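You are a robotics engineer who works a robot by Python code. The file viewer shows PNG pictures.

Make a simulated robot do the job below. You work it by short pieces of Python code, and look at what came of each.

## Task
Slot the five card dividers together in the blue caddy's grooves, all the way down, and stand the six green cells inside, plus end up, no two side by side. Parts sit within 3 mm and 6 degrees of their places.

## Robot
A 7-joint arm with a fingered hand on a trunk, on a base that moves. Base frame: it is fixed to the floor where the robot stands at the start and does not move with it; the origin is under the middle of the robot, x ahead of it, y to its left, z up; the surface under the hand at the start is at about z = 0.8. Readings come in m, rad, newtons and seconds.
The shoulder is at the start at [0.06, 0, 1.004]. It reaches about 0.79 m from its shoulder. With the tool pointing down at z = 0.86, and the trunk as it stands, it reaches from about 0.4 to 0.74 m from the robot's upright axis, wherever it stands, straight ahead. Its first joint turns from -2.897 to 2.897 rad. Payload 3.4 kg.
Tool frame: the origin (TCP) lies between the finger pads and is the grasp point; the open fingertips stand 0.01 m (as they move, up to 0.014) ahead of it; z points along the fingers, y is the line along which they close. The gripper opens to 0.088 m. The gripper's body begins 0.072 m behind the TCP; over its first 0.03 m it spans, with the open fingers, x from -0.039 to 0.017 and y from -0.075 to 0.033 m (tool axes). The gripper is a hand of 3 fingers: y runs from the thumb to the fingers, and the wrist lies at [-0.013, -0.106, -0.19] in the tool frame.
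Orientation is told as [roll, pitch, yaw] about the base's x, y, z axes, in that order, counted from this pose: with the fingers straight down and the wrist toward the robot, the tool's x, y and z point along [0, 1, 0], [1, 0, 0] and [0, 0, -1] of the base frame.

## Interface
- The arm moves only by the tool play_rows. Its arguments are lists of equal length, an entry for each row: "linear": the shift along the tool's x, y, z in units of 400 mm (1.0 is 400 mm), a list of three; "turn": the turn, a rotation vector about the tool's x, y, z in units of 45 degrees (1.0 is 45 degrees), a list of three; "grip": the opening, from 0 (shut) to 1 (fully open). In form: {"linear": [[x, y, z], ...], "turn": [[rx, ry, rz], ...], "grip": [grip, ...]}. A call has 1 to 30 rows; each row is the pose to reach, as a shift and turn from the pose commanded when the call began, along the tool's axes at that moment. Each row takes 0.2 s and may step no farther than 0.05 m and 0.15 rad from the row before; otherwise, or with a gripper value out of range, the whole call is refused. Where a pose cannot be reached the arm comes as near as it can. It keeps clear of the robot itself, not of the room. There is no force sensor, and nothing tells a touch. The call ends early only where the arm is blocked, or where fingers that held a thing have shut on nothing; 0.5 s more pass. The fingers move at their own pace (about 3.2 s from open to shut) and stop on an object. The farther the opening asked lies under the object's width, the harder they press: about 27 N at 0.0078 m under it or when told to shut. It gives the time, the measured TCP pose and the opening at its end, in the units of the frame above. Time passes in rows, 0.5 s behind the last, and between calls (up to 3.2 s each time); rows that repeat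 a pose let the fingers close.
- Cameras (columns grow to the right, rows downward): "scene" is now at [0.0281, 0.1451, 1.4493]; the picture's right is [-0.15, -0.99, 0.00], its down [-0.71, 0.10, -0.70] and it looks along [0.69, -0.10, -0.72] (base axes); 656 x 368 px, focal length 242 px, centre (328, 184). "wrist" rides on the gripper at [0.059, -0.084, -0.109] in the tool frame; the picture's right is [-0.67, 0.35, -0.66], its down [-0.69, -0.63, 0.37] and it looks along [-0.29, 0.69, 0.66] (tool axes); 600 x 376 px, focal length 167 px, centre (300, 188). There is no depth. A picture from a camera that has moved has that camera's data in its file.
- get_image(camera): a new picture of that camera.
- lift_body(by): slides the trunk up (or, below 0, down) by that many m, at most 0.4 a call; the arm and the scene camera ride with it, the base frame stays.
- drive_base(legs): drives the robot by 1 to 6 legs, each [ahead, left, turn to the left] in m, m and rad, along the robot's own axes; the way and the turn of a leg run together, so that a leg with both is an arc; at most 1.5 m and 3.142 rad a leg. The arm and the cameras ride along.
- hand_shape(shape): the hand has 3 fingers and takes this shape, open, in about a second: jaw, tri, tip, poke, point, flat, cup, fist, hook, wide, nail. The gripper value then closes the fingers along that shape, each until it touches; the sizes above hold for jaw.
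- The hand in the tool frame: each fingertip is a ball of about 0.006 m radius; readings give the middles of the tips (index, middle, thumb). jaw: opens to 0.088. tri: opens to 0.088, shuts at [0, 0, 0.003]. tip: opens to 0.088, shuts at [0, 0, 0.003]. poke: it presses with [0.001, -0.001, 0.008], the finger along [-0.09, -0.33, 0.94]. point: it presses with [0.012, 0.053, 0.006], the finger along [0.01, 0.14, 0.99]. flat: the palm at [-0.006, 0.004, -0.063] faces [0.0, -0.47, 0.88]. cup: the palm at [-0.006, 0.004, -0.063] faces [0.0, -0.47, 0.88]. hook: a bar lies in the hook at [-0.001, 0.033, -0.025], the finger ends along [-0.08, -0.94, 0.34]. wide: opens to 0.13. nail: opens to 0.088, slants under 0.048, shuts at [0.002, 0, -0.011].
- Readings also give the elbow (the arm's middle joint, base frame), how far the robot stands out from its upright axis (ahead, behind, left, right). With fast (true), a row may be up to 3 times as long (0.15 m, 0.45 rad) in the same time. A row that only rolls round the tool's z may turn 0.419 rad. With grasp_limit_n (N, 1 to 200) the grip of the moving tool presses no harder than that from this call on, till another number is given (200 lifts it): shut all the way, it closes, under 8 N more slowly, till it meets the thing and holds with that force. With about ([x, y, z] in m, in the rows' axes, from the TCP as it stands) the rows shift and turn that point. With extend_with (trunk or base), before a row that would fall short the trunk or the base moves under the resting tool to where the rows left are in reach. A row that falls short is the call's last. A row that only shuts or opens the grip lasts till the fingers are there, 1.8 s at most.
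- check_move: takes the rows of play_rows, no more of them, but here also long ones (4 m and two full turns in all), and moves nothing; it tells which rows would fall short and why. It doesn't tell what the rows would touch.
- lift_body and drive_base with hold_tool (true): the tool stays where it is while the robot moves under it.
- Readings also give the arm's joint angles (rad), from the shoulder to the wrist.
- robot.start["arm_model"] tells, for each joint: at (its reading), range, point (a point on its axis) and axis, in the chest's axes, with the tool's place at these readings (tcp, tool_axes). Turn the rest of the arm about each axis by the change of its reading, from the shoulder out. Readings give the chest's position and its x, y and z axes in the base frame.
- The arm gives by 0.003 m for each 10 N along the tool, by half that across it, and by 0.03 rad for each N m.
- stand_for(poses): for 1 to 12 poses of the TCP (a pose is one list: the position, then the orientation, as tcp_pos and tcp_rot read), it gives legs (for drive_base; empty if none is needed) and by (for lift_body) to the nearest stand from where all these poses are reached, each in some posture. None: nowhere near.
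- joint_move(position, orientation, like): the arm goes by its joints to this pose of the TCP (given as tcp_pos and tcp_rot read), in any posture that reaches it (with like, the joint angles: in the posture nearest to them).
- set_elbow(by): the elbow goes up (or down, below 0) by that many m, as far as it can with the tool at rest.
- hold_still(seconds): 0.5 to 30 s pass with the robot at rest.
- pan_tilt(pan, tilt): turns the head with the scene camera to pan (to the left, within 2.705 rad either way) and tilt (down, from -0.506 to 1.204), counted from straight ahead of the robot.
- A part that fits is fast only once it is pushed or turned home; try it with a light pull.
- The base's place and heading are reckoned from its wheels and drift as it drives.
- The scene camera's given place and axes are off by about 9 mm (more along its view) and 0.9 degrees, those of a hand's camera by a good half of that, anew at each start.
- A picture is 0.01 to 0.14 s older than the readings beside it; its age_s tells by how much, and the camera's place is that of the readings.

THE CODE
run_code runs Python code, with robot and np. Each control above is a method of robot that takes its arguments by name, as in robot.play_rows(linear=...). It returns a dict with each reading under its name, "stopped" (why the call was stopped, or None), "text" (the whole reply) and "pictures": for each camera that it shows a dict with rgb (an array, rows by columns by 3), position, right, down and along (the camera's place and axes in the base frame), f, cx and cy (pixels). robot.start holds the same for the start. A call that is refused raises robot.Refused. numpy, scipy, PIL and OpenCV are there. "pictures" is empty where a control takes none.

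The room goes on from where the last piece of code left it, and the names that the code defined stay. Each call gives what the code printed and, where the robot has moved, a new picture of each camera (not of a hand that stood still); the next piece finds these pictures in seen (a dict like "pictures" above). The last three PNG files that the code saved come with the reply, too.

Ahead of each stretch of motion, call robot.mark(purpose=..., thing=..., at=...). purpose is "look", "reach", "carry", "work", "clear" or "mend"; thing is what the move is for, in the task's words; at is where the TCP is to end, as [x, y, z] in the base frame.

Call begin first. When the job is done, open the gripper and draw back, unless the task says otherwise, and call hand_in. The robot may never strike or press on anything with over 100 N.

Request:
begin()

```text
The code runs in /workdir/runs/start0.
time_s: 0.0
tcp_pos: [0.3536, -0.1922, 1.052]
tcp_rot: [0.002, 0.001, 0.0]
width: 0.0877
shape: jaw
fingertips: [[0.0049, 0.0488, 0.0016], [-0.0092, 0.0501, 0.0032], [0.0, -0.0501, 0.0013]]
joint angles: [0.539, -0.265, -0.243, 2.019, 0.468, 0.955, -0.979]
elbow: [0.0246, 0.0089, 1.2662]
trunk travel left (down, up): [-0.477, 0.113]
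robot x, y, heading: [0.0003, -0.0003, -0.003]
stands out: [0.418, 0.245, 0.238, 0.257]
chest position: [0.0003, -0.0009, 1.0066]
chest axes: [[1.0, 0.0, 0.0003], [0.0, 1.0, -0.0002], [-0.0003, 0.0002, 1.0]]
head pan, tilt: [-0.147, 0.799]
at 0 s; pictures: scene, wrist
```

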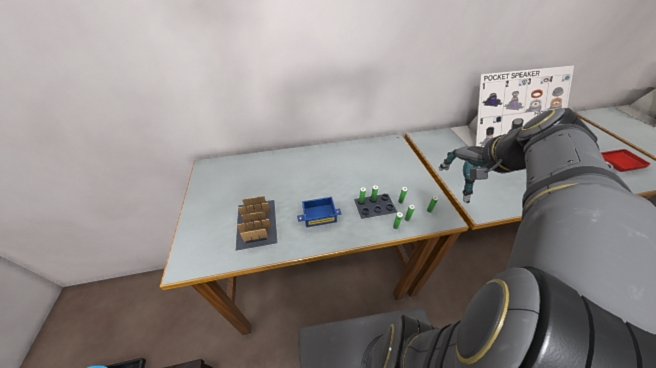

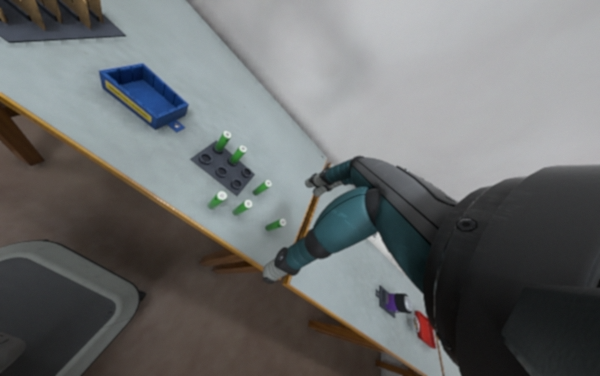

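```python
from PIL import Image
import json
s=robot.start
print(s.keys())
for k,v in s.items():
    if k not in('pictures','text'): print(k,v)
for c,p in s['pictures'].items():
    print(c,{k:v for k,v in p.items() if k!='rgb'},p['rgb'].shape)
def crop(p,box,sc,name):
    im=Image.fromarray(p['rgb'] if isinstance(p,dict) else p).crop(box)
    im=im.resize((im.width*sc,im.height*sc),Image.BICUBIC); im.save(name)
crop(s['pictures']['scene'],(220,170,460,260),6,'a.png')
crop(s['pictures']['wrist'],(0,0,330,260),4,'b.png')
```

```text
dict_keys(['stopped', 'text', 'time_s', 'tcp_pos', 'tcp_rot', 'width', 'shape', 'fingertips', 'joint angles', 'elbow', 'trunk travel left (down, up)', 'robot x, y, heading', 'stands out', 'chest position', 'chest axes', 'head pan, tilt', 'pictures', 'arm_model'])
stopped None
time_s 0.0
tcp_pos [0.3536, -0.1922, 1.052]
tcp_rot [0.002, 0.001, 0.0]
width 0.0877
shape jaw
fingertips [[0.0049, 0.0488, 0.0016], [-0.0092, 0.0501, 0.0032], [0.0, -0.0501, 0.0013]]
joint angles [0.539, -0.265, -0.243, 2.019, 0.468, 0.955, -0.979]
elbow [0.0246, 0.0089, 1.2662]
trunk travel left (down, up) [-0.477, 0.113]
robot x, y, heading [0.0003, -0.0003, -0.003]
stands out [0.418, 0.245, 0.238, 0.257]
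chest position [0.0003, -0.0009, 1.0066]
chest axes [[1.0, 0.0, 0.0003], [0.0, 1.0, -0.0002], [-0.0003, 0.0002, 1.0]]
head pan, tilt [-0.147, 0.799]
arm_model {'at': [0.53861, -0.26599, -0.24347, 2.01865, 0.46827, 0.95452, -0.97896], 'range': [[-2.86234, 2.86234], [-1.46608, 2.05949], [-2.56563, 2.56563], [0.03491, 2.56563], [-2.86234, 2.86234], [-2.00713, 2.00713], [-3.00197, 3.00197]], 'point': [[0.0603, -0.0001, -0.1555], [0.0603, -0.0002, -0.0019], [0.0427, 0.0104, 0.0734], [0.025, 0.0114, 0.258], [0.0988, -0.062, 0.2729], [0.2489, -0.2052, 0.2332], [0.291, -0.2052, 0.1772]], 'axis': [[-0.0003, 0.0002, -1.0], [0.5129, 0.8584, 0.0], [-0.2254, 0.1347, 0.9649], [0.6974, 0.7138, 0.0632], [0.7108, -0.6778, -0.1881], [0.6636, 0.5575, 0.4988], [0.6011, -0.0005, -0.7992]], 'slides': [False, False, False, False, False, False, False], 'tcp': [0.3546, -0.1926, 0.0432], 'tool_axes': [[0.0007, 1.0, -0.0001], [1.0, -0.0007, -0.0009], [-0.0009, -0.0001, -1.0]]}
scene {'position': array([0.0281, 0.1451, 1.4493]), 'right': array([-1.460e-01, -9.893e-01,  1.000e-04]), 'down': array([-0.7085,  0.1045, -0.6979]), 'along': array([ 0.6904, -0.1019, -0.7162]), 'f': 242.3, 'cx': 328.0, 'cy': 184.0, 'age_s': 0.027} (368, 656, 3)
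wrist {'position': array([ 0.2707, -0.1327,  1.1615]), 'right': array([ 0.3487, -0.6689,  0.6564]), 'down': array([-0.6294, -0.6862, -0.3648]), 'along': array([ 0.6944, -0.2859, -0.6603]), 'f': 166.7, 'cx': 300.0, 'cy': 188.0, 'age_s': 0.045} (376, 600, 3)
at 0 s; pictures: a.png, b.png
```

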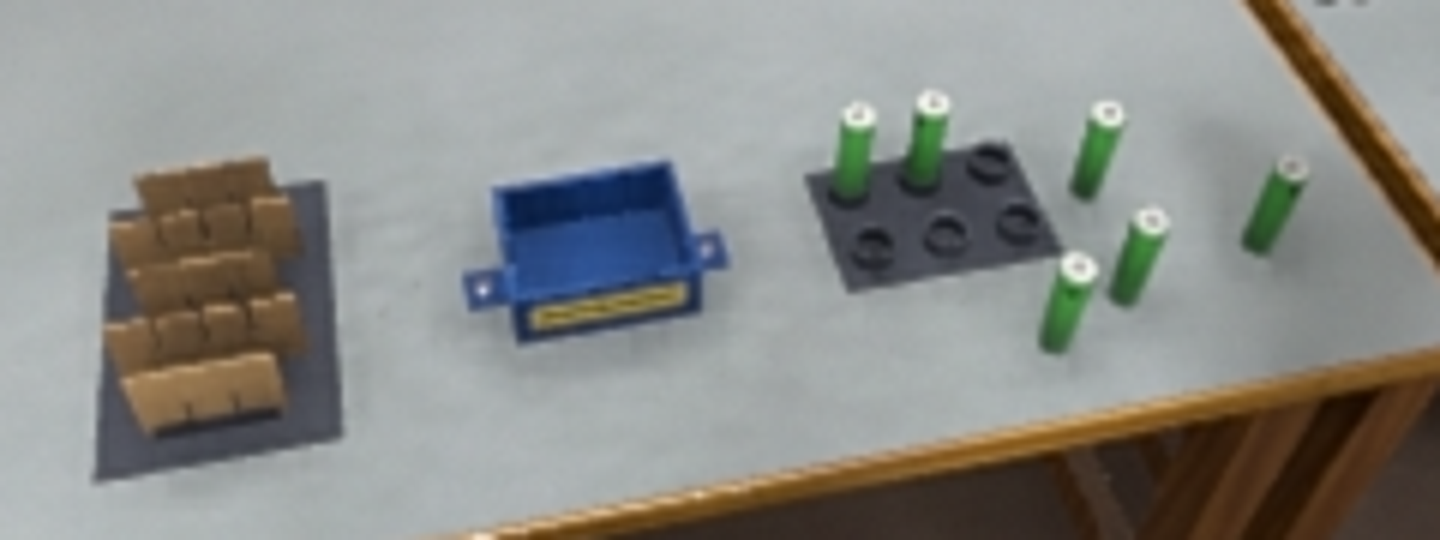

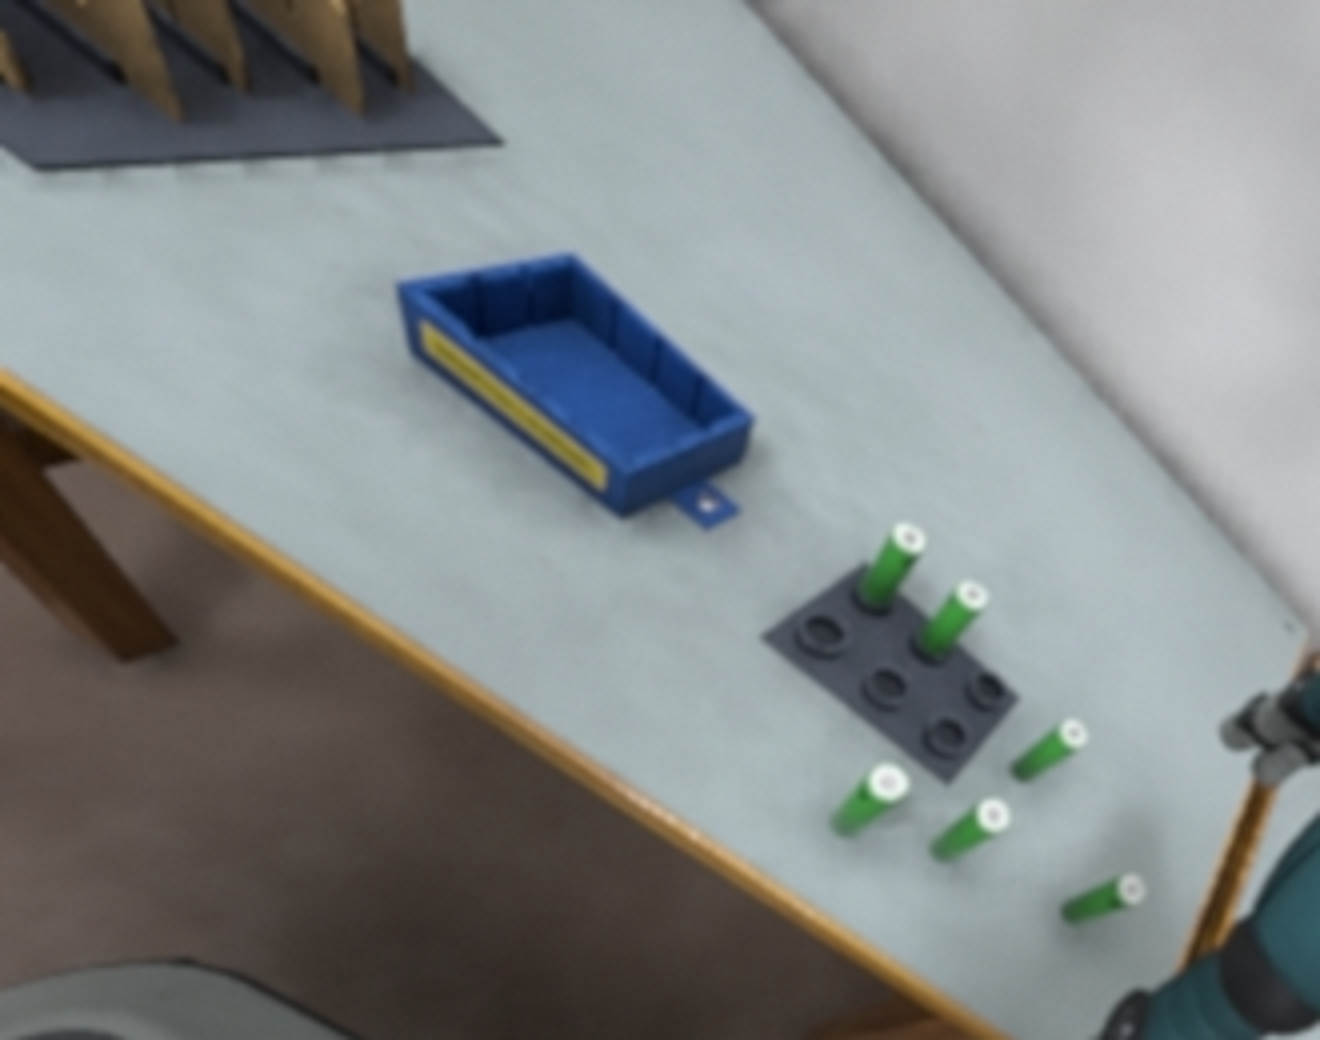

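```python
from scipy.spatial.transform import Rotation as Rot
import cv2
def ray(p,u,v):
    d=p['along']+p['right']*(u-p['cx'])/p['f']+p['down']*(v-p['cy'])/p['f']
    return np.array(p['position']),d/np.linalg.norm(d)
def onz(p,u,v,z):
    o,d=ray(p,u,v); return o+d*(z-o[2])/d[2]
def proj(p,X):
    X=np.asarray(X)-p['position']; z=X@p['along']
    return np.stack([p['cx']+p['f']*(X@p['right'])/z,p['cy']+p['f']*(X@p['down'])/z],-1)
def tri(obs):
    A=np.zeros((3,3));b=np.zeros(3)
    for p,u,v in obs:
        o,d=ray(p,u,v);M=np.eye(3)-np.outer(d,d);A+=M;b+=M@o
    X=np.linalg.solve(A,b)
    return X,[np.round(proj(p,X)-[u,v],2) for p,u,v in obs]
S0=s['pictures']['scene'];W0=s['pictures']['wrist']
sc=lambda x,y:(220+x/6,170+y/6)
wc=lambda x,y:(x/4,y/4)
pairs={'cadNL':((512,312),(398,286)),'cadFL':((493,187),(574,254)),'cadFR':((672,160),(755,418)),'cadNR':((704,272),(618,472)),
'matNR':((343,436),(38,168)),'matFR':((326,181),(504,144)),'trayNL':((848,292),(761,636)),'trayNR':((1065,254),(948,785)),'trayFR':((1009,141),(1020,697)),
'c1':((858,114),(908,538)),'c2':((933,102),(971,594)),'c3':((1108,112),(1073,734)),'c4':((1292,166),(1131,888)),'c5':((1151,220),(993,814)),'c6':((1079,266),(888,781)),'screw':((708,249),(707,502))}
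for k,(a,b) in pairs.items():
    X,r=tri([(S0,*sc(*a)),(W0,*wc(*b))]);print(k,X.round(4),r)
for k,a in {'matNL':(95,481),'matFL':(110,212),'matNR':(343,436),'matFR':(326,181)}.items(): print(k,onz(S0,*sc(*a),0.8).round(4))
g=[robot.get_image(camera='scene') for i in range(4)]
print(g[0].keys(), g[0]['text'])
ims=[x['pictures']['scene']['rgb'].astype(float) for x in g]
print(np.std(ims[0]-ims[1]),np.std(ims[0]-S0['rgb']))
```

```text
cadNL [0.4747 0.1502 0.8242] [array([0.12, 0.61]), array([ 0.85, -0.81])]
cadFL [0.5547 0.1539 0.8277] [array([0.15, 1.32]), array([ 1.66, -1.47])]
cadFR [0.5592 0.0524 0.8284] [array([0.15, 1.32]), array([ 1.49, -1.4 ])]
cadNR [0.4757 0.0481 0.8326] [array([0.41, 1.54]), array([ 1.81, -2.05])]
matNR [0.4346 0.242  0.7882] [array([0.27, 1.07]), array([ 1.77, -1.57])]
matFR [0.6089 0.2524 0.7881] [array([0.08, 1.  ]), array([ 1.25, -1.04])]
trayNL [ 0.4794 -0.0339  0.7954] [array([0.41, 1.13]), array([ 1.08, -1.51])]
trayNR [ 0.4809 -0.1575  0.8035] [array([0.61, 1.21]), array([ 0.89, -1.69])]
trayFR [ 0.5701 -0.1545  0.7985] [array([0.26, 1.32]), array([ 1.17, -1.34])]
c1 [ 0.5481 -0.0492  0.8603] [array([0.19, 1.75]), array([ 1.91, -1.82])]
c2 [ 0.5502 -0.0923  0.8613] [array([0.17, 1.71]), array([ 1.8 , -1.72])]
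c3 [ 0.5311 -0.1878  0.8579] [array([0.36, 1.82]), array([ 1.69, -1.95])]
c4 [ 0.4595 -0.2546  0.8848] [array([1.08, 1.53]), array([ 0.86, -2.55])]
c5 [ 0.4481 -0.1777  0.8691] [array([0.83, 1.49]), array([ 1.13, -2.36])]
c6 [ 0.4264 -0.1319  0.868 ] [array([0.85, 1.51]), array([ 1.25, -2.53])]
screw [0.519  0.0376 0.7962] [array([0.27, 1.17]), array([ 1.25, -1.39])]
matNL [0.4237 0.362  0.8   ]
matFL [0.5976 0.3734 0.8   ]
matNR [0.4312 0.2412 0.8   ]
matFR [0.6031 0.2508 0.8   ]
dict_keys(['stopped', 'text', 'taken', 'pictures']) taken
1.0845216462564196 1.0840703730286112
at 0 s; pictures: none, as the robot has not moved
```

```python
R0=np.array([[0,1,0],[1,0,0],[0,0,-1.]]).T
def Rof(rpy): return Rot.from_euler('xyz',rpy).as_matrix()@R0
def rpyof(R): return Rot.from_matrix(R@R0.T).as_euler('xyz')
state={'last':s,'cp':np.array(s['tcp_pos']),'cR':Rof([0,0,0]),'grip':1.0}
LOG=[]
def rows_from(poses,grips):
    cp,cR=state['cp'],state['cR']
    lin=[(cR.T@(p-cp)/0.4).tolist() for p,R in poses]
    turn=[(Rot.from_matrix(cR.T@R).as_rotvec()/(np.pi/4)).tolist() for p,R in poses]
    return dict(linear=lin,turn=turn,grip=[float(np.clip(g,0,1)) for g in grips])
def plan(pos,rpy=None,grip=None,via=(),step=0.04,astep=0.12,R=None,n=None,rotspan=(0,1),gspan=(0,1),blend=0.025):
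    # polyline with rounded corners, eased in and out
    cp,cR=state['cp'],state['cR']
    Rt=R if R is not None else (cR if rpy is None else Rof(rpy))
    g0=state['grip'];g1=g0 if grip is None else grip
    P=[cp]+[np.array(v,float) for v in via]+[np.array(pos,float)]
    pts=[P[0]]
    for i in range(1,len(P)-1):
        a,b,c=P[i-1],P[i],P[i+1]
        la,lc=np.linalg.norm(a-b),np.linalg.norm(c-b)
        r=min(blend,la/2,lc/2)
        A=b+(a-b)/la*r;C=b+(c-b)/lc*r
        for t in np.linspace(0,1,12): pts.append((1-t)**2*A+2*t*(1-t)*b+t*t*C)
    pts.append(P[-1]);pts=np.array(pts)
    L=np.r_[0,np.cumsum(np.linalg.norm(np.diff(pts,axis=0),axis=1))]
    rv=Rot.from_matrix(cR.T@Rt).as_rotvec();ang=np.linalg.norm(rv)/(rotspan[1]-rotspan[0])
    if n is None: n=int(max(1,np.ceil(1.25*max(L[-1]/step,ang/astep))))
    t=np.arange(1,n+1)/n
    u=0.5*t+0.5*(3*t*t-2*t**3)
    poses=[];gr=[]
    for x in u:
        p=np.array([np.interp(x*L[-1],L,pts[:,k]) for k in range(3)]) if L[-1]>1e-9 else P[-1]
        f=np.clip((x-rotspan[0])/(rotspan[1]-rotspan[0]),0,1)
        poses.append((p,cR@Rot.from_rotvec(rv*f).as_matrix()))
        gr.append(g0+(g1-g0)*np.clip((x-gspan[0])/(gspan[1]-gspan[0]),0,1))
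    return poses,gr
def show(r):
    print('t',r.get('time_s'),'stopped',r['stopped'],'pos',r['tcp_pos'],'rot',r['tcp_rot'],'w',r['width'],'cmd',state['cp'].round(4),rpyof(state['cR']).round(3))
    print('   tips',r['fingertips'],'q',r['joint angles'],'chest',r['chest position'])
def play(poses,gr,**kw):
    r=robot.play_rows(**rows_from(poses,gr),**kw)
    state['cp'],state['cR']=poses[-1][0].copy(),poses[-1][1].copy();state['grip']=gr[-1];state['last']=r
    show(r)
    if r['stopped']: print(r['text'])
    return r
def go(pos,rpy=None,grip=None,kw={},**k): return play(*plan(pos,rpy,grip,**k),**kw)
def snap(name,n=4,cams=('wrist','scene')):
    d={'name':name,'r':{k:v for k,v in state['last'].items() if k!='pictures'},'cp':state['cp'].copy(),'cR':state['cR'].copy()}
    for c in cams:
        ps=[robot.get_image(camera=c)['pictures'][c] for i in range(n)]
        p=dict(ps[-1]);p['avg']=np.mean([q['rgb'].astype(np.float32) for q in ps],0);p['rgb']=p['avg'].round().astype(np.uint8);d[c]=p
    LOG.append(d);return d
V0=snap('start')
print({k:v for k,v in V0['wrist'].items() if k not in('rgb','avg')})
for pose in [[0.48,0.30,0.83,0,0,0.05],[0.58,0.31,0.83,0,0,0.05],[0.52,0.10,0.83,0,0,0],[0.52,0.10,0.83,0,0,1.57],[0.52,0.10,0.83,0,0,-1.57],[0.43,-0.13,0.85,0,0,0],[0.46,-0.26,0.85,0,0,0]]:
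    c=robot.check_move(**rows_from([(np.array(pose[:3]),Rof(pose[3:]))],[1]))
    print(pose,c['text'])
```

```text
{'position': array([ 0.2707, -0.1327,  1.1615]), 'right': array([ 0.3487, -0.6689,  0.6564]), 'down': array([-0.6294, -0.6862, -0.3648]), 'along': array([ 0.6944, -0.2859, -0.6603]), 'f': 166.7, 'cx': 300.0, 'cy': 188.0, 'age_s': 0.045}
[0.48, 0.3, 0.83, 0, 0, 0.05] every row is in reach
fingertips at the last pose, as now bent (base frame): [[0.53, 0.307, 0.826], [0.531, 0.293, 0.825], [0.431, 0.297, 0.827]]
[0.58, 0.31, 0.83, 0, 0, 0.05] every row is in reach
fingertips at the last pose, as now bent (base frame): [[0.63, 0.317, 0.826], [0.631, 0.303, 0.825], [0.531, 0.307, 0.827]]
[0.52, 0.1, 0.83, 0, 0, 0] every row is in reach
fingertips at the last pose, as now bent (base frame): [[0.57, 0.105, 0.826], [0.571, 0.091, 0.825], [0.471, 0.1, 0.827]]
[0.52, 0.1, 0.83, 0, 0, 1.57] every row is in reach
fingertips at the last pose, as now bent (base frame): [[0.516, 0.149, 0.826], [0.53, 0.15, 0.825], [0.521, 0.05, 0.827]]
[0.52, 0.1, 0.83, 0, 0, -1.57] every row is in reach
fingertips at the last pose, as now bent (base frame): [[0.526, 0.051, 0.826], [0.512, 0.05, 0.825], [0.521, 0.15, 0.827]]
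[0.43, -0.13, 0.85, 0, 0, 0] every row is in reach
fingertips at the last pose, as now bent (base frame): [[0.48, -0.125, 0.846], [0.481, -0.139, 0.845], [0.381, -0.13, 0.848]]
[0.46, -0.26, 0.85, 0, 0, 0] every row is in reach
fingertips at the last pose, as now bent (base frame): [[0.51, -0.255, 0.847], [0.51, -0.269, 0.846], [0.41, -0.26, 0.848]]
at 0 s; pictures: scene, wrist
```

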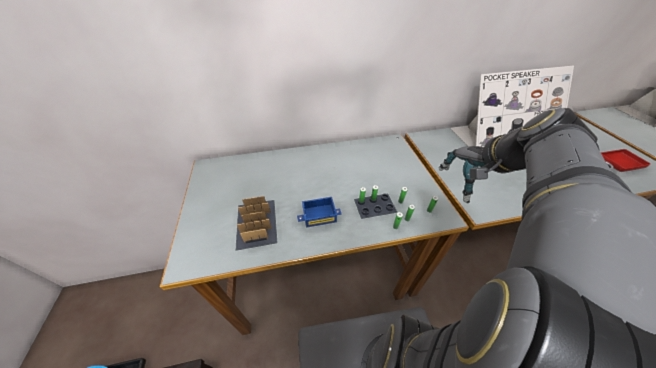

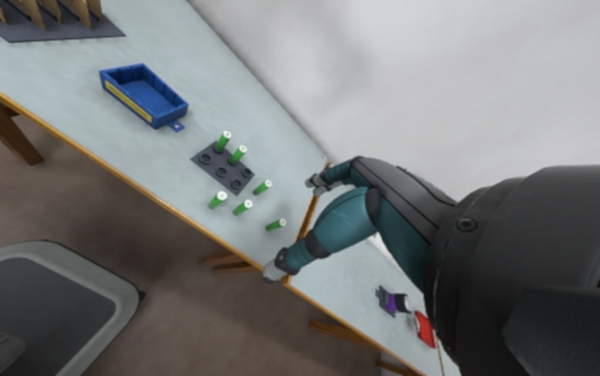

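```python
robot.mark(purpose='reach',thing='first long card divider',at=[0.485,0.305,0.88])
go([0.465,0.045,0.905],[0,0,0],grip=0.6)
V1=snap('v1')
crop(V1['wrist'],(0,0,600,376),2,'a.png')
```

```text
t 3.2 stopped None pos [0.4688, 0.0432, 0.9045] rot [0.002, 0.001, 0.0] w 0.0541 cmd [0.465 0.045 0.905] [0. 0. 0.]
   tips [[0.0053, 0.0333, 0.0028], [-0.0083, 0.0328, 0.0034], [0.0004, -0.0321, 0.0026]] q [0.424, 0.035, 0.531, 2.225, -0.319, 0.255, 0.384] chest [0.0004, -0.0008, 1.0066]
at 3 s; pictures: scene, wrist, a.png
```

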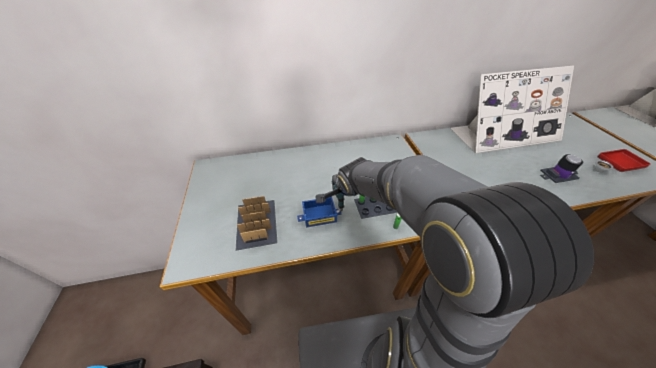

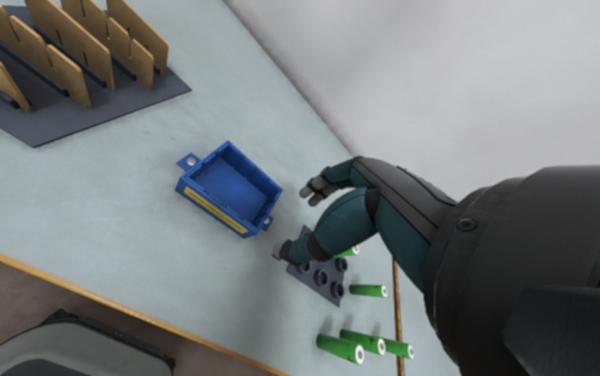

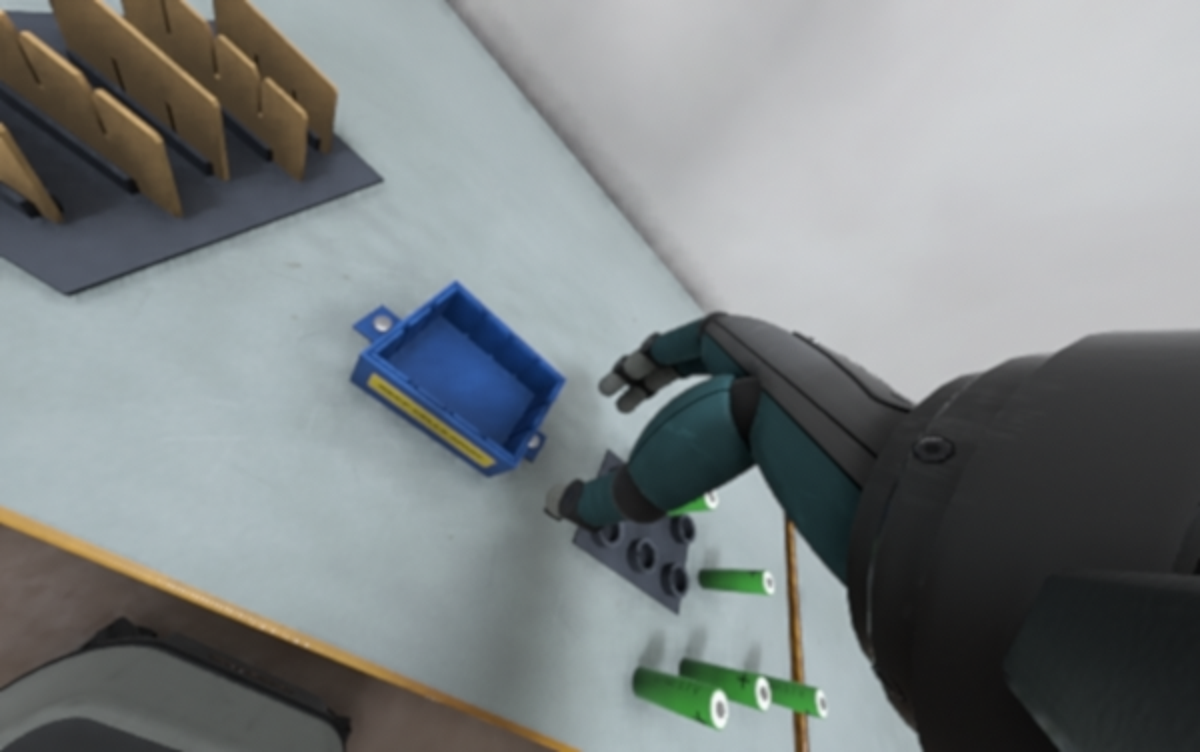

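```python
print(state['last']['text'])
for p in (state['last']['pictures'].get('wrist'),V1['wrist'],seen['wrist'],robot.get_image(camera='wrist')['pictures']['wrist']):
    if p: print({k:v for k,v in p.items() if k not in('rgb','avg')})
print(V0['wrist']['position']-np.array(s['tcp_pos']))
crop(V1['wrist'],(165,130,300,250),9,'a.png')
crop(V1['wrist'],(0,0,200,150),7,'b.png')
crop(V1['wrist'],(270,220,420,376),7,'c.png')
```

```text
time_s: 3.2
tcp_pos: [0.4688, 0.0432, 0.9045]
tcp_rot: [0.002, 0.001, 0.0]
width: 0.0541
shape: jaw
fingertips: [[0.0053, 0.0333, 0.0028], [-0.0083, 0.0328, 0.0034], [0.0004, -0.0321, 0.0026]]
joint angles: [0.424, 0.035, 0.531, 2.225, -0.319, 0.255, 0.384]
elbow: [0.1015, 0.0005, 1.2634]
joints allow a turn about the tool's z of: [0.0, 0.0]
trunk travel left (down, up): [-0.477, 0.113]
robot x, y, heading: [0.0003, -0.0003, -0.003]
stands out: [0.527, 0.245, 0.238, 0.237]
chest position: [0.0004, -0.0008, 1.0066]
chest axes: [[1.0, 0.0, 0.0001], [0.0, 1.0, -0.0003], [-0.0001, 0.0003, 1.0]]
head pan, tilt: [-0.147, 0.799]
{'position': array([0.3844, 0.1011, 1.0155]), 'right': array([ 0.3474, -0.6703,  0.6557]), 'down': array([-0.631 , -0.6844, -0.3652]), 'along': array([ 0.6936, -0.2869, -0.6608]), 'f': 166.7, 'cx': 300.0, 'cy': 188.0, 'age_s': 0.036}
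{'position': array([0.3844, 0.1011, 1.0155]), 'right': array([ 0.3474, -0.6703,  0.6557]), 'down': array([-0.631 , -0.6844, -0.3652]), 'along': array([ 0.6936, -0.2869, -0.6608]), 'f': 166.7, 'cx': 300.0, 'cy': 188.0, 'age_s': 0.036}
{'position': array([0.3844, 0.1011, 1.0155]), 'right': array([ 0.3474, -0.6703,  0.6557]), 'down': array([-0.631 , -0.6844, -0.3652]), 'along': array([ 0.6936, -0.2869, -0.6608]), 'f': 166.7, 'cx': 300.0, 'cy': 188.0, 'age_s': 0.036}
[-0.0829  0.0595  0.1095]
at 3 s; pictures: a.png, b.png, c.png
```

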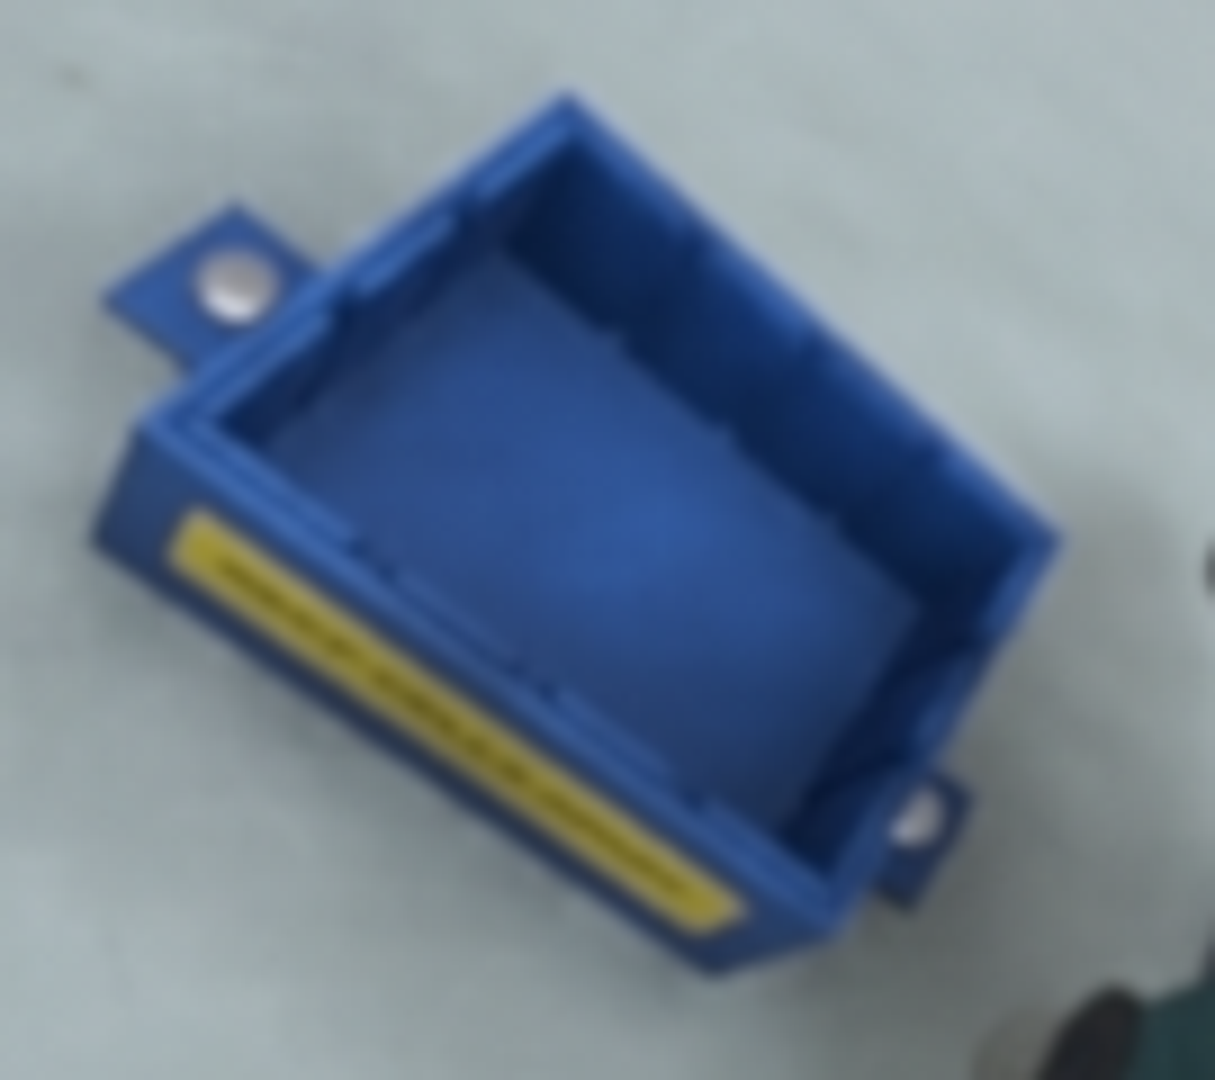

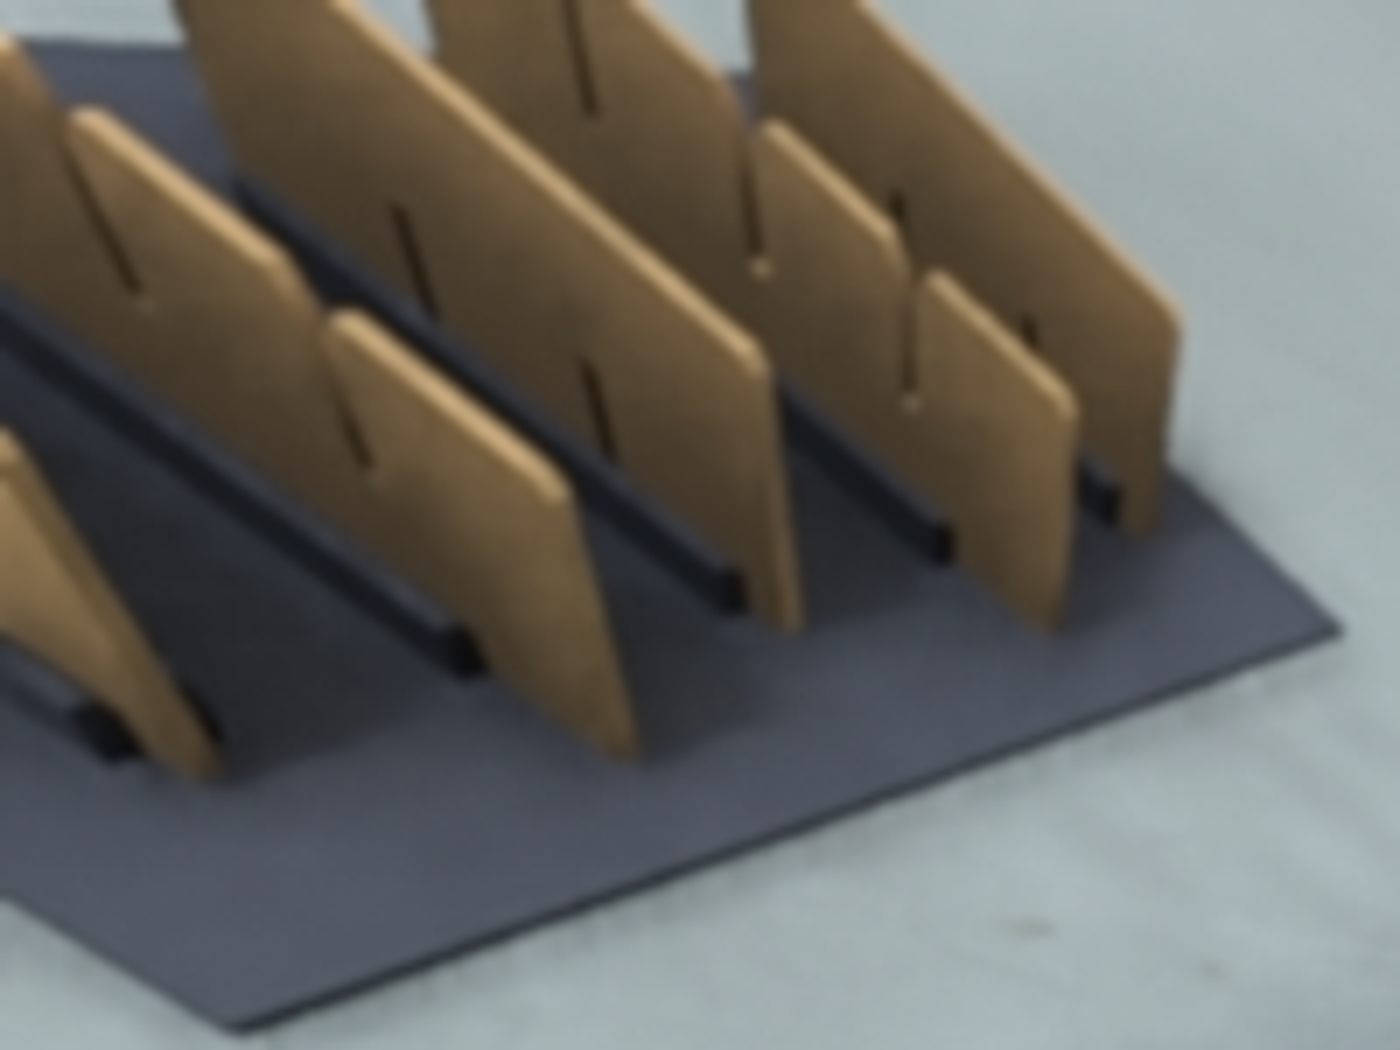

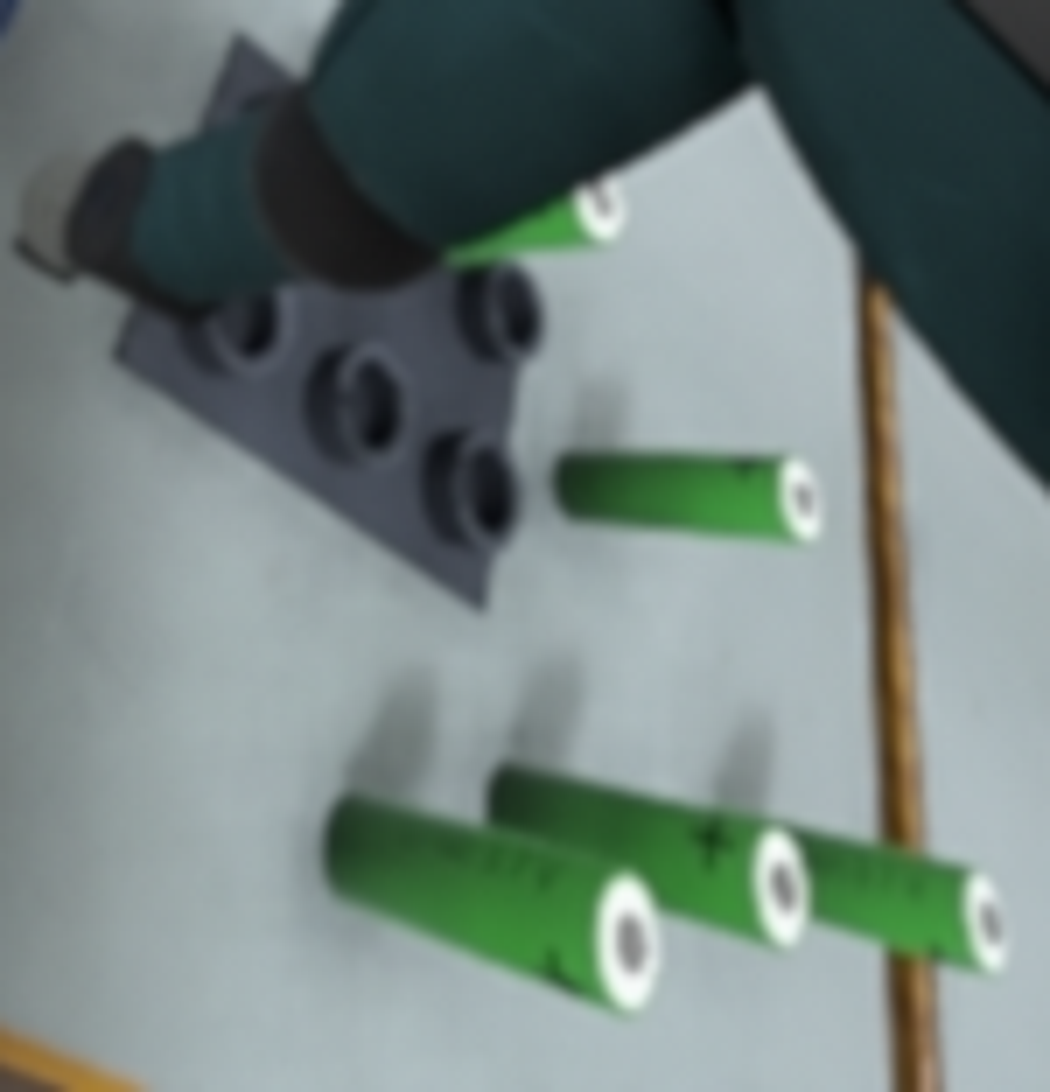

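```python
go([0.474,0.195,0.888],[0,0,0],grip=0.35)
V2=snap('v2')
print(V2['wrist']['position']-state['last']['tcp_pos'])
crop(V2['wrist'],(0,0,600,376),2,'a.png')
crop(V2['wrist'],(60,40,300,230),6,'b.png')
```

```text
t 4.8 stopped None pos [0.4724, 0.1963, 0.8872] rot [0.0, 0.001, -0.002] w 0.0296 cmd [0.474 0.195 0.888] [0. 0. 0.]
   tips [[0.0057, 0.0213, 0.0037], [-0.0087, 0.0207, 0.0024], [0.0001, -0.0209, 0.0016]] q [-0.066, 0.288, 0.52, 2.012, -1.051, 0.524, 1.374] chest [0.0005, -0.0007, 1.0066]
[-0.082   0.0588  0.1096]
at 5 s; pictures: scene, wrist, a.png, b.png
```

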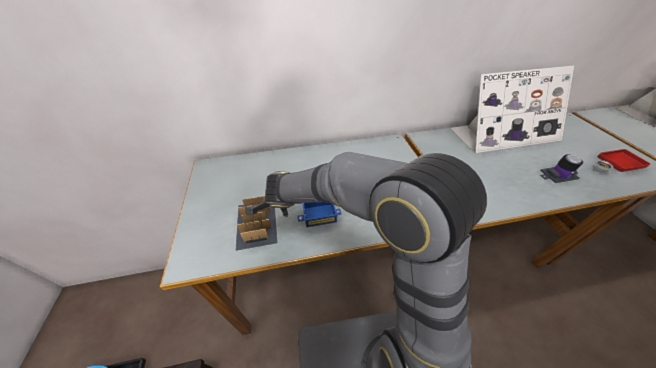

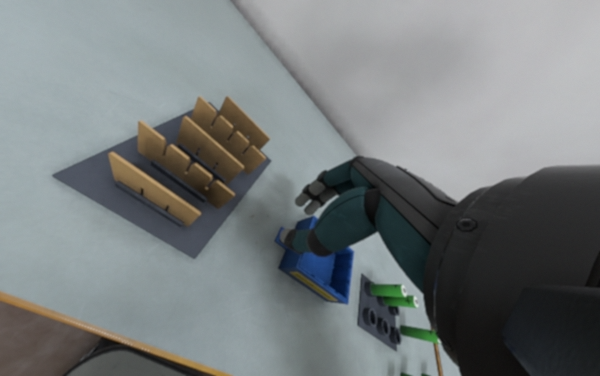

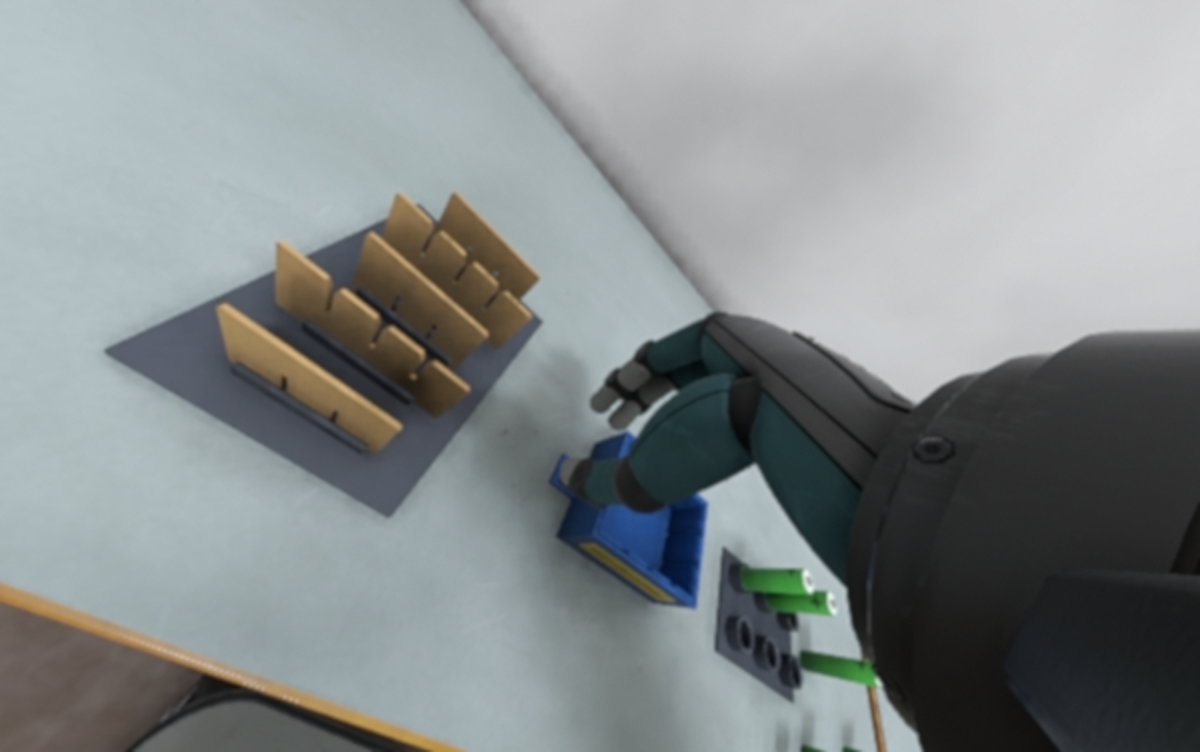

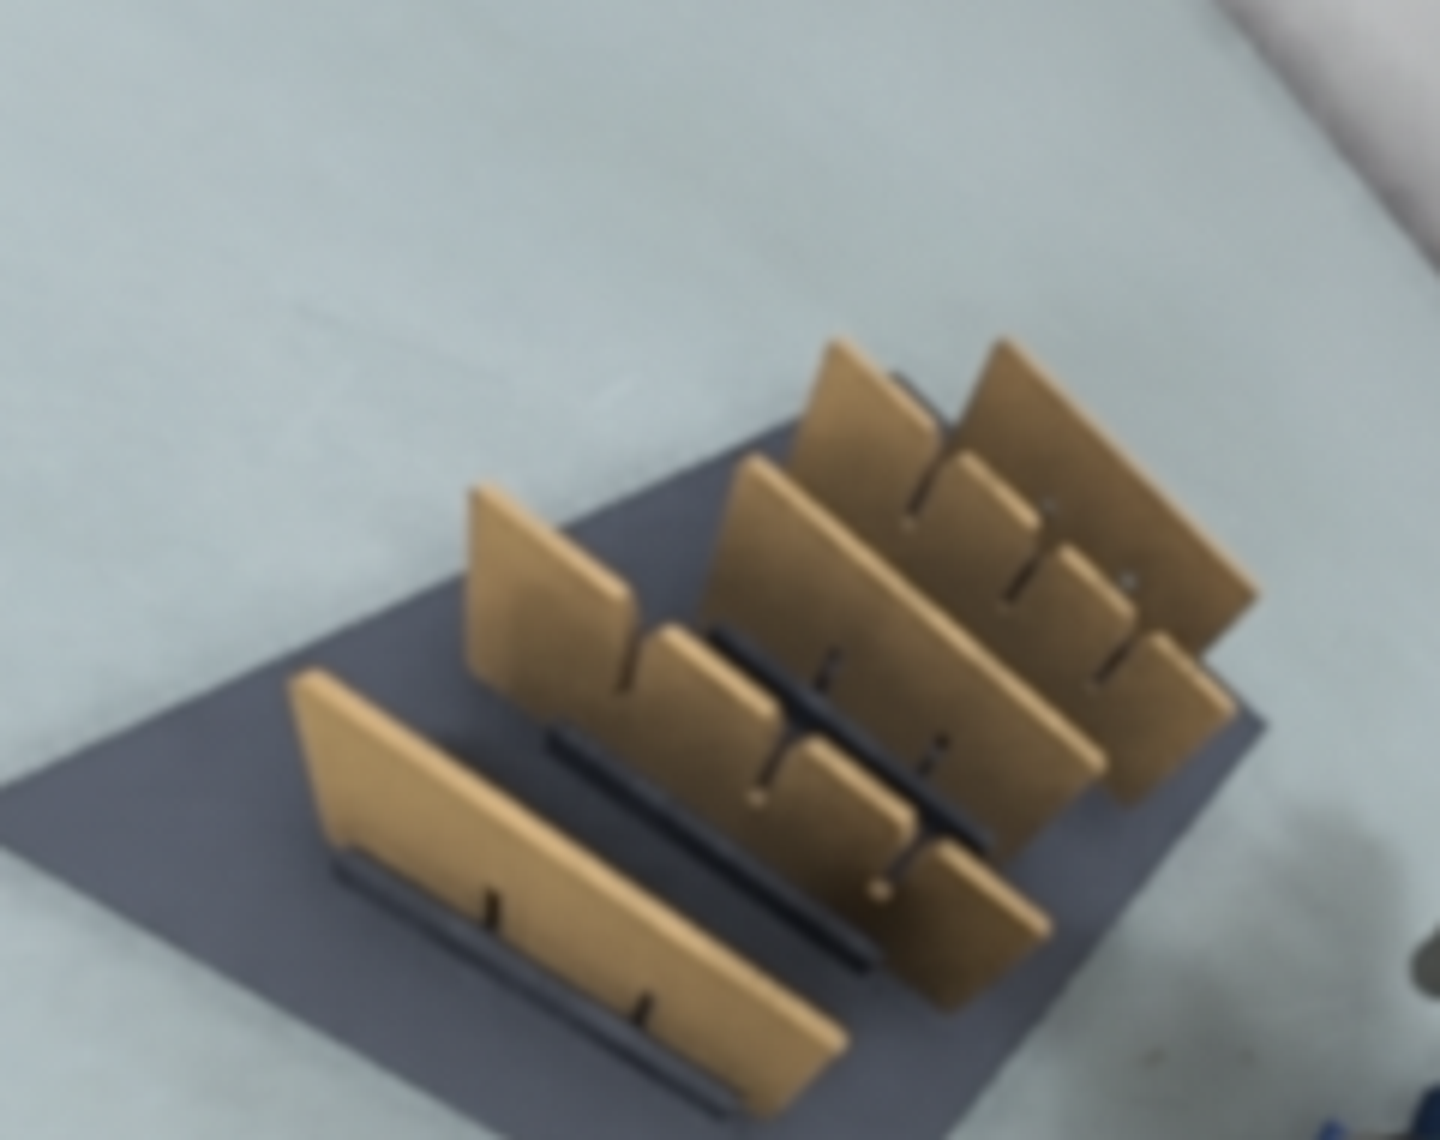

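```python
from scipy.optimize import least_squares
def C(x0,y0,k,d): return {n:(x0+u/k,y0+v/k) for n,(u,v) in d.items()}
obs={}
obs['start']=C(0,0,4,{k:v[1] for k,v in pairs.items()})
obs['v1']={**C(165,130,9,dict(cadFL=(567,88),cadFR=(1064,537),cadNL=(140,420),cadNR=(835,932),cadNLb=(88,543),cadNRb=(715,980),screw=(912,815))),
 **C(0,0,7,dict(matNR=(238,1035),matFR=(1345,632),k2R=(566,488),k3R=(762,358),k4R=(1073,402),k5R=(1178,312))),
 **C(270,220,7,dict(trayFL=(238,32),trayNL=(112,355),trayNR=(485,612),c2=(598,198),c3=(800,498),c4=(987,920),c5=(782,886),c6=(628,940)))}
obs['start'].update(C(0,0,4,dict(cadNLb=(412,355),cadNRb=(622,519))))
obs['v2']={**C(0,0,2,dict(matNL=(105,351),matNR=(389,517),matFR=(542,321),trayFL=(724,547),trayNL=(715,650),trayNR=(793,701),cadFR=(708,501),cadNR=(696,607),cadNLb=(557,536),c1=(808,581),c2=(830,603))),
 **C(60,40,6,dict(k1L=(303,674),k1R=(846,1043),k2L=(480,485),k2R=(1050,926),k3L=(750,457),k3R=(1105,765),k4L=(835,340),k4R=(1235,712),k5L=(1002,340),k5R=(1260,595)))}
obsS=C(220,170,6,{**{k:v[0] for k,v in pairs.items()},'matNL':(95,481),'trayFL':(805,176),'k1L':(121,378),'k1R':(276,353),'k2L':(104,327),'k2R':(297,295),'k3L':(128,272),'k3R':(273,252),'k4L':(110,227),'k4R':(290,199),'k5L':(135,178),'k5R':(268,159)})
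def camR(p): 
    M=np.stack([p['right'],p['down'],p['along']],1);U,_,Vt=np.linalg.svd(M);return U@Vt
Vs={d['name']:d for d in LOG}
# nominal hand-eye
Rtc0=Rot.from_matrix([Rof(d['r']['tcp_rot']).T@camR(d['wrist']) for d in LOG]).mean().as_matrix()
ttc0=np.mean([Rof(d['r']['tcp_rot']).T@(d['wrist']['position']-d['r']['tcp_pos']) for d in LOG],0)
print(Rtc0.T.round(4),ttc0)
ttc0=np.array([0.059,-0.0837,-0.1093])
names=sorted(set().union(*[set(o) for o in obs.values()]))
X0={}
for n in names:
    o=[(Vs[v]['wrist'],*obs[v][n]) for v in obs if n in obs[v]]
    if len(o)<2: o.append((S0,*obsS[n]))
    X0[n]=tri(o)[0]
def pj(R,t,f,c,k1,X):
    Y=(X-t)@R;x=Y[...,:2]/Y[...,2:3];r2=(x*x).sum(-1,keepdims=True)
    return c+f*x*(1+k1*r2)
def res(x,verb=False):
    he=x[:3];k1,df,ks=x[3:6];sp=x[6:12];vp=x[12:30].reshape(3,6);X=dict(zip(names,x[30:].reshape(-1,3)))
    r=[he/0.009,[k1/0.02,df/1,ks/0.05],sp[:3]/0.009,sp[3:]/0.016]
    for i,v in enumerate(obs):
        d=Vs[v];Rt=Rot.from_rotvec(vp[i,3:]).as_matrix()@d['cR'];pt=d['cp']+vp[i,:3]
        R=Rt@Rtc0@Rot.from_rotvec(he).as_matrix();t=pt+Rt@ttc0
        r+=[(pt-d['r']['tcp_pos'])/0.001,(t-d['wrist']['position'])/0.001,vp[i,3:]/0.002]
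        for n,uv in obs[v].items():
            e=pj(R,t,166.7+df,np.array([300,188]),k1,X[n])-uv;r.append(e/0.4)
            if verb and np.abs(e).max()>0.5: print(v,n,e.round(2))
    R=camR(S0)@Rot.from_rotvec(sp[3:]).as_matrix();t=S0['position']+sp[:3]
    for n,uv in obsS.items():
        e=pj(R,t,242.3,np.array([328,184]),ks,X[n])-uv;r.append(e/0.4)
        if verb and np.abs(e).max()>0.5: print('S',n,e.round(2))
    return np.concatenate(r)
sol=least_squares(res,np.r_[np.zeros(30),np.concatenate([X0[n] for n in names])],x_scale='jac',loss='soft_l1')
x=sol.x;res(x,True);print(sol.cost,x[:12].round(4));print(x[12:30].reshape(3,6).round(4))
XP=dict(zip(names,x[30:].reshape(-1,3)))
for n in names: print(n,XP[n].round(4))
xba=x.copy()
```

```text
[[-0.6686  0.348  -0.6571]
 [-0.6861 -0.6294  0.3648]
 [-0.2867  0.6948  0.6597]] [ 0.05882544 -0.08324914 -0.10987173]
start cadNR [ 1.81 -0.26]
start matNR [-0.19  0.82]
start trayNL [-0.51  0.15]
v1 cadNLb [0.52 0.07]
v2 c2 [ 0.36 -0.51]
S cadNL [-0.02 -1.49]
S k1L [0.61 0.21]
S k3R [-0.33 -0.51]
26.72165523455648 [-0.0034 -0.0078 -0.0016 -0.0018  0.0379  0.004  -0.0042 -0.0048 -0.02
  0.0056  0.0042  0.0073]
[[ 0.0003  0.0001  0.0002 -0.0007  0.0001 -0.0002]
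 [ 0.0036 -0.0019  0.0006  0.0008  0.0001  0.001 ]
 [-0.0008  0.0011 -0.0008  0.0003  0.0007 -0.0008]]
c1 [ 0.5319 -0.0516  0.8652]
c2 [ 0.5347 -0.0932  0.8646]
c3 [ 0.5168 -0.1861  0.8608]
c4 [ 0.4652 -0.2649  0.8617]
c5 [ 0.4435 -0.1796  0.8613]
c6 [ 0.4214 -0.1333  0.8606]
cadFL [0.5395 0.146  0.8337]
cadFR [0.5443 0.0473 0.8342]
cadNL [0.4634 0.1422 0.8324]
cadNLb [0.4631 0.1413 0.7964]
cadNR [0.4675 0.0439 0.8347]
cadNRb [0.4678 0.0432 0.7981]
k1L [0.4366 0.3249 0.8481]
k1R [0.441  0.2561 0.8468]
k2L [0.4672 0.337  0.8491]
k2R [0.4742 0.2471 0.8461]
k3L [0.5038 0.3306 0.8436]
k3R [0.5044 0.2594 0.8477]
k4L [0.5327 0.3418 0.8461]
k4R [0.5369 0.2499 0.8477]
k5L [0.5659 0.3323 0.8455]
k5R [0.5676 0.2632 0.8477]
matFR [0.5909 0.2398 0.7976]
matNL [0.4153 0.3492 0.7986]
matNR [0.4217 0.2307 0.7969]
screw [0.5059 0.0331 0.8022]
trayFL [ 0.5501 -0.0308  0.7997]
trayFR [ 0.5553 -0.1538  0.803 ]
trayNL [ 0.4686 -0.0355  0.7977]
trayNR [ 0.4748 -0.1588  0.7989]
at 5 s; pictures: none, as the robot has not moved
```

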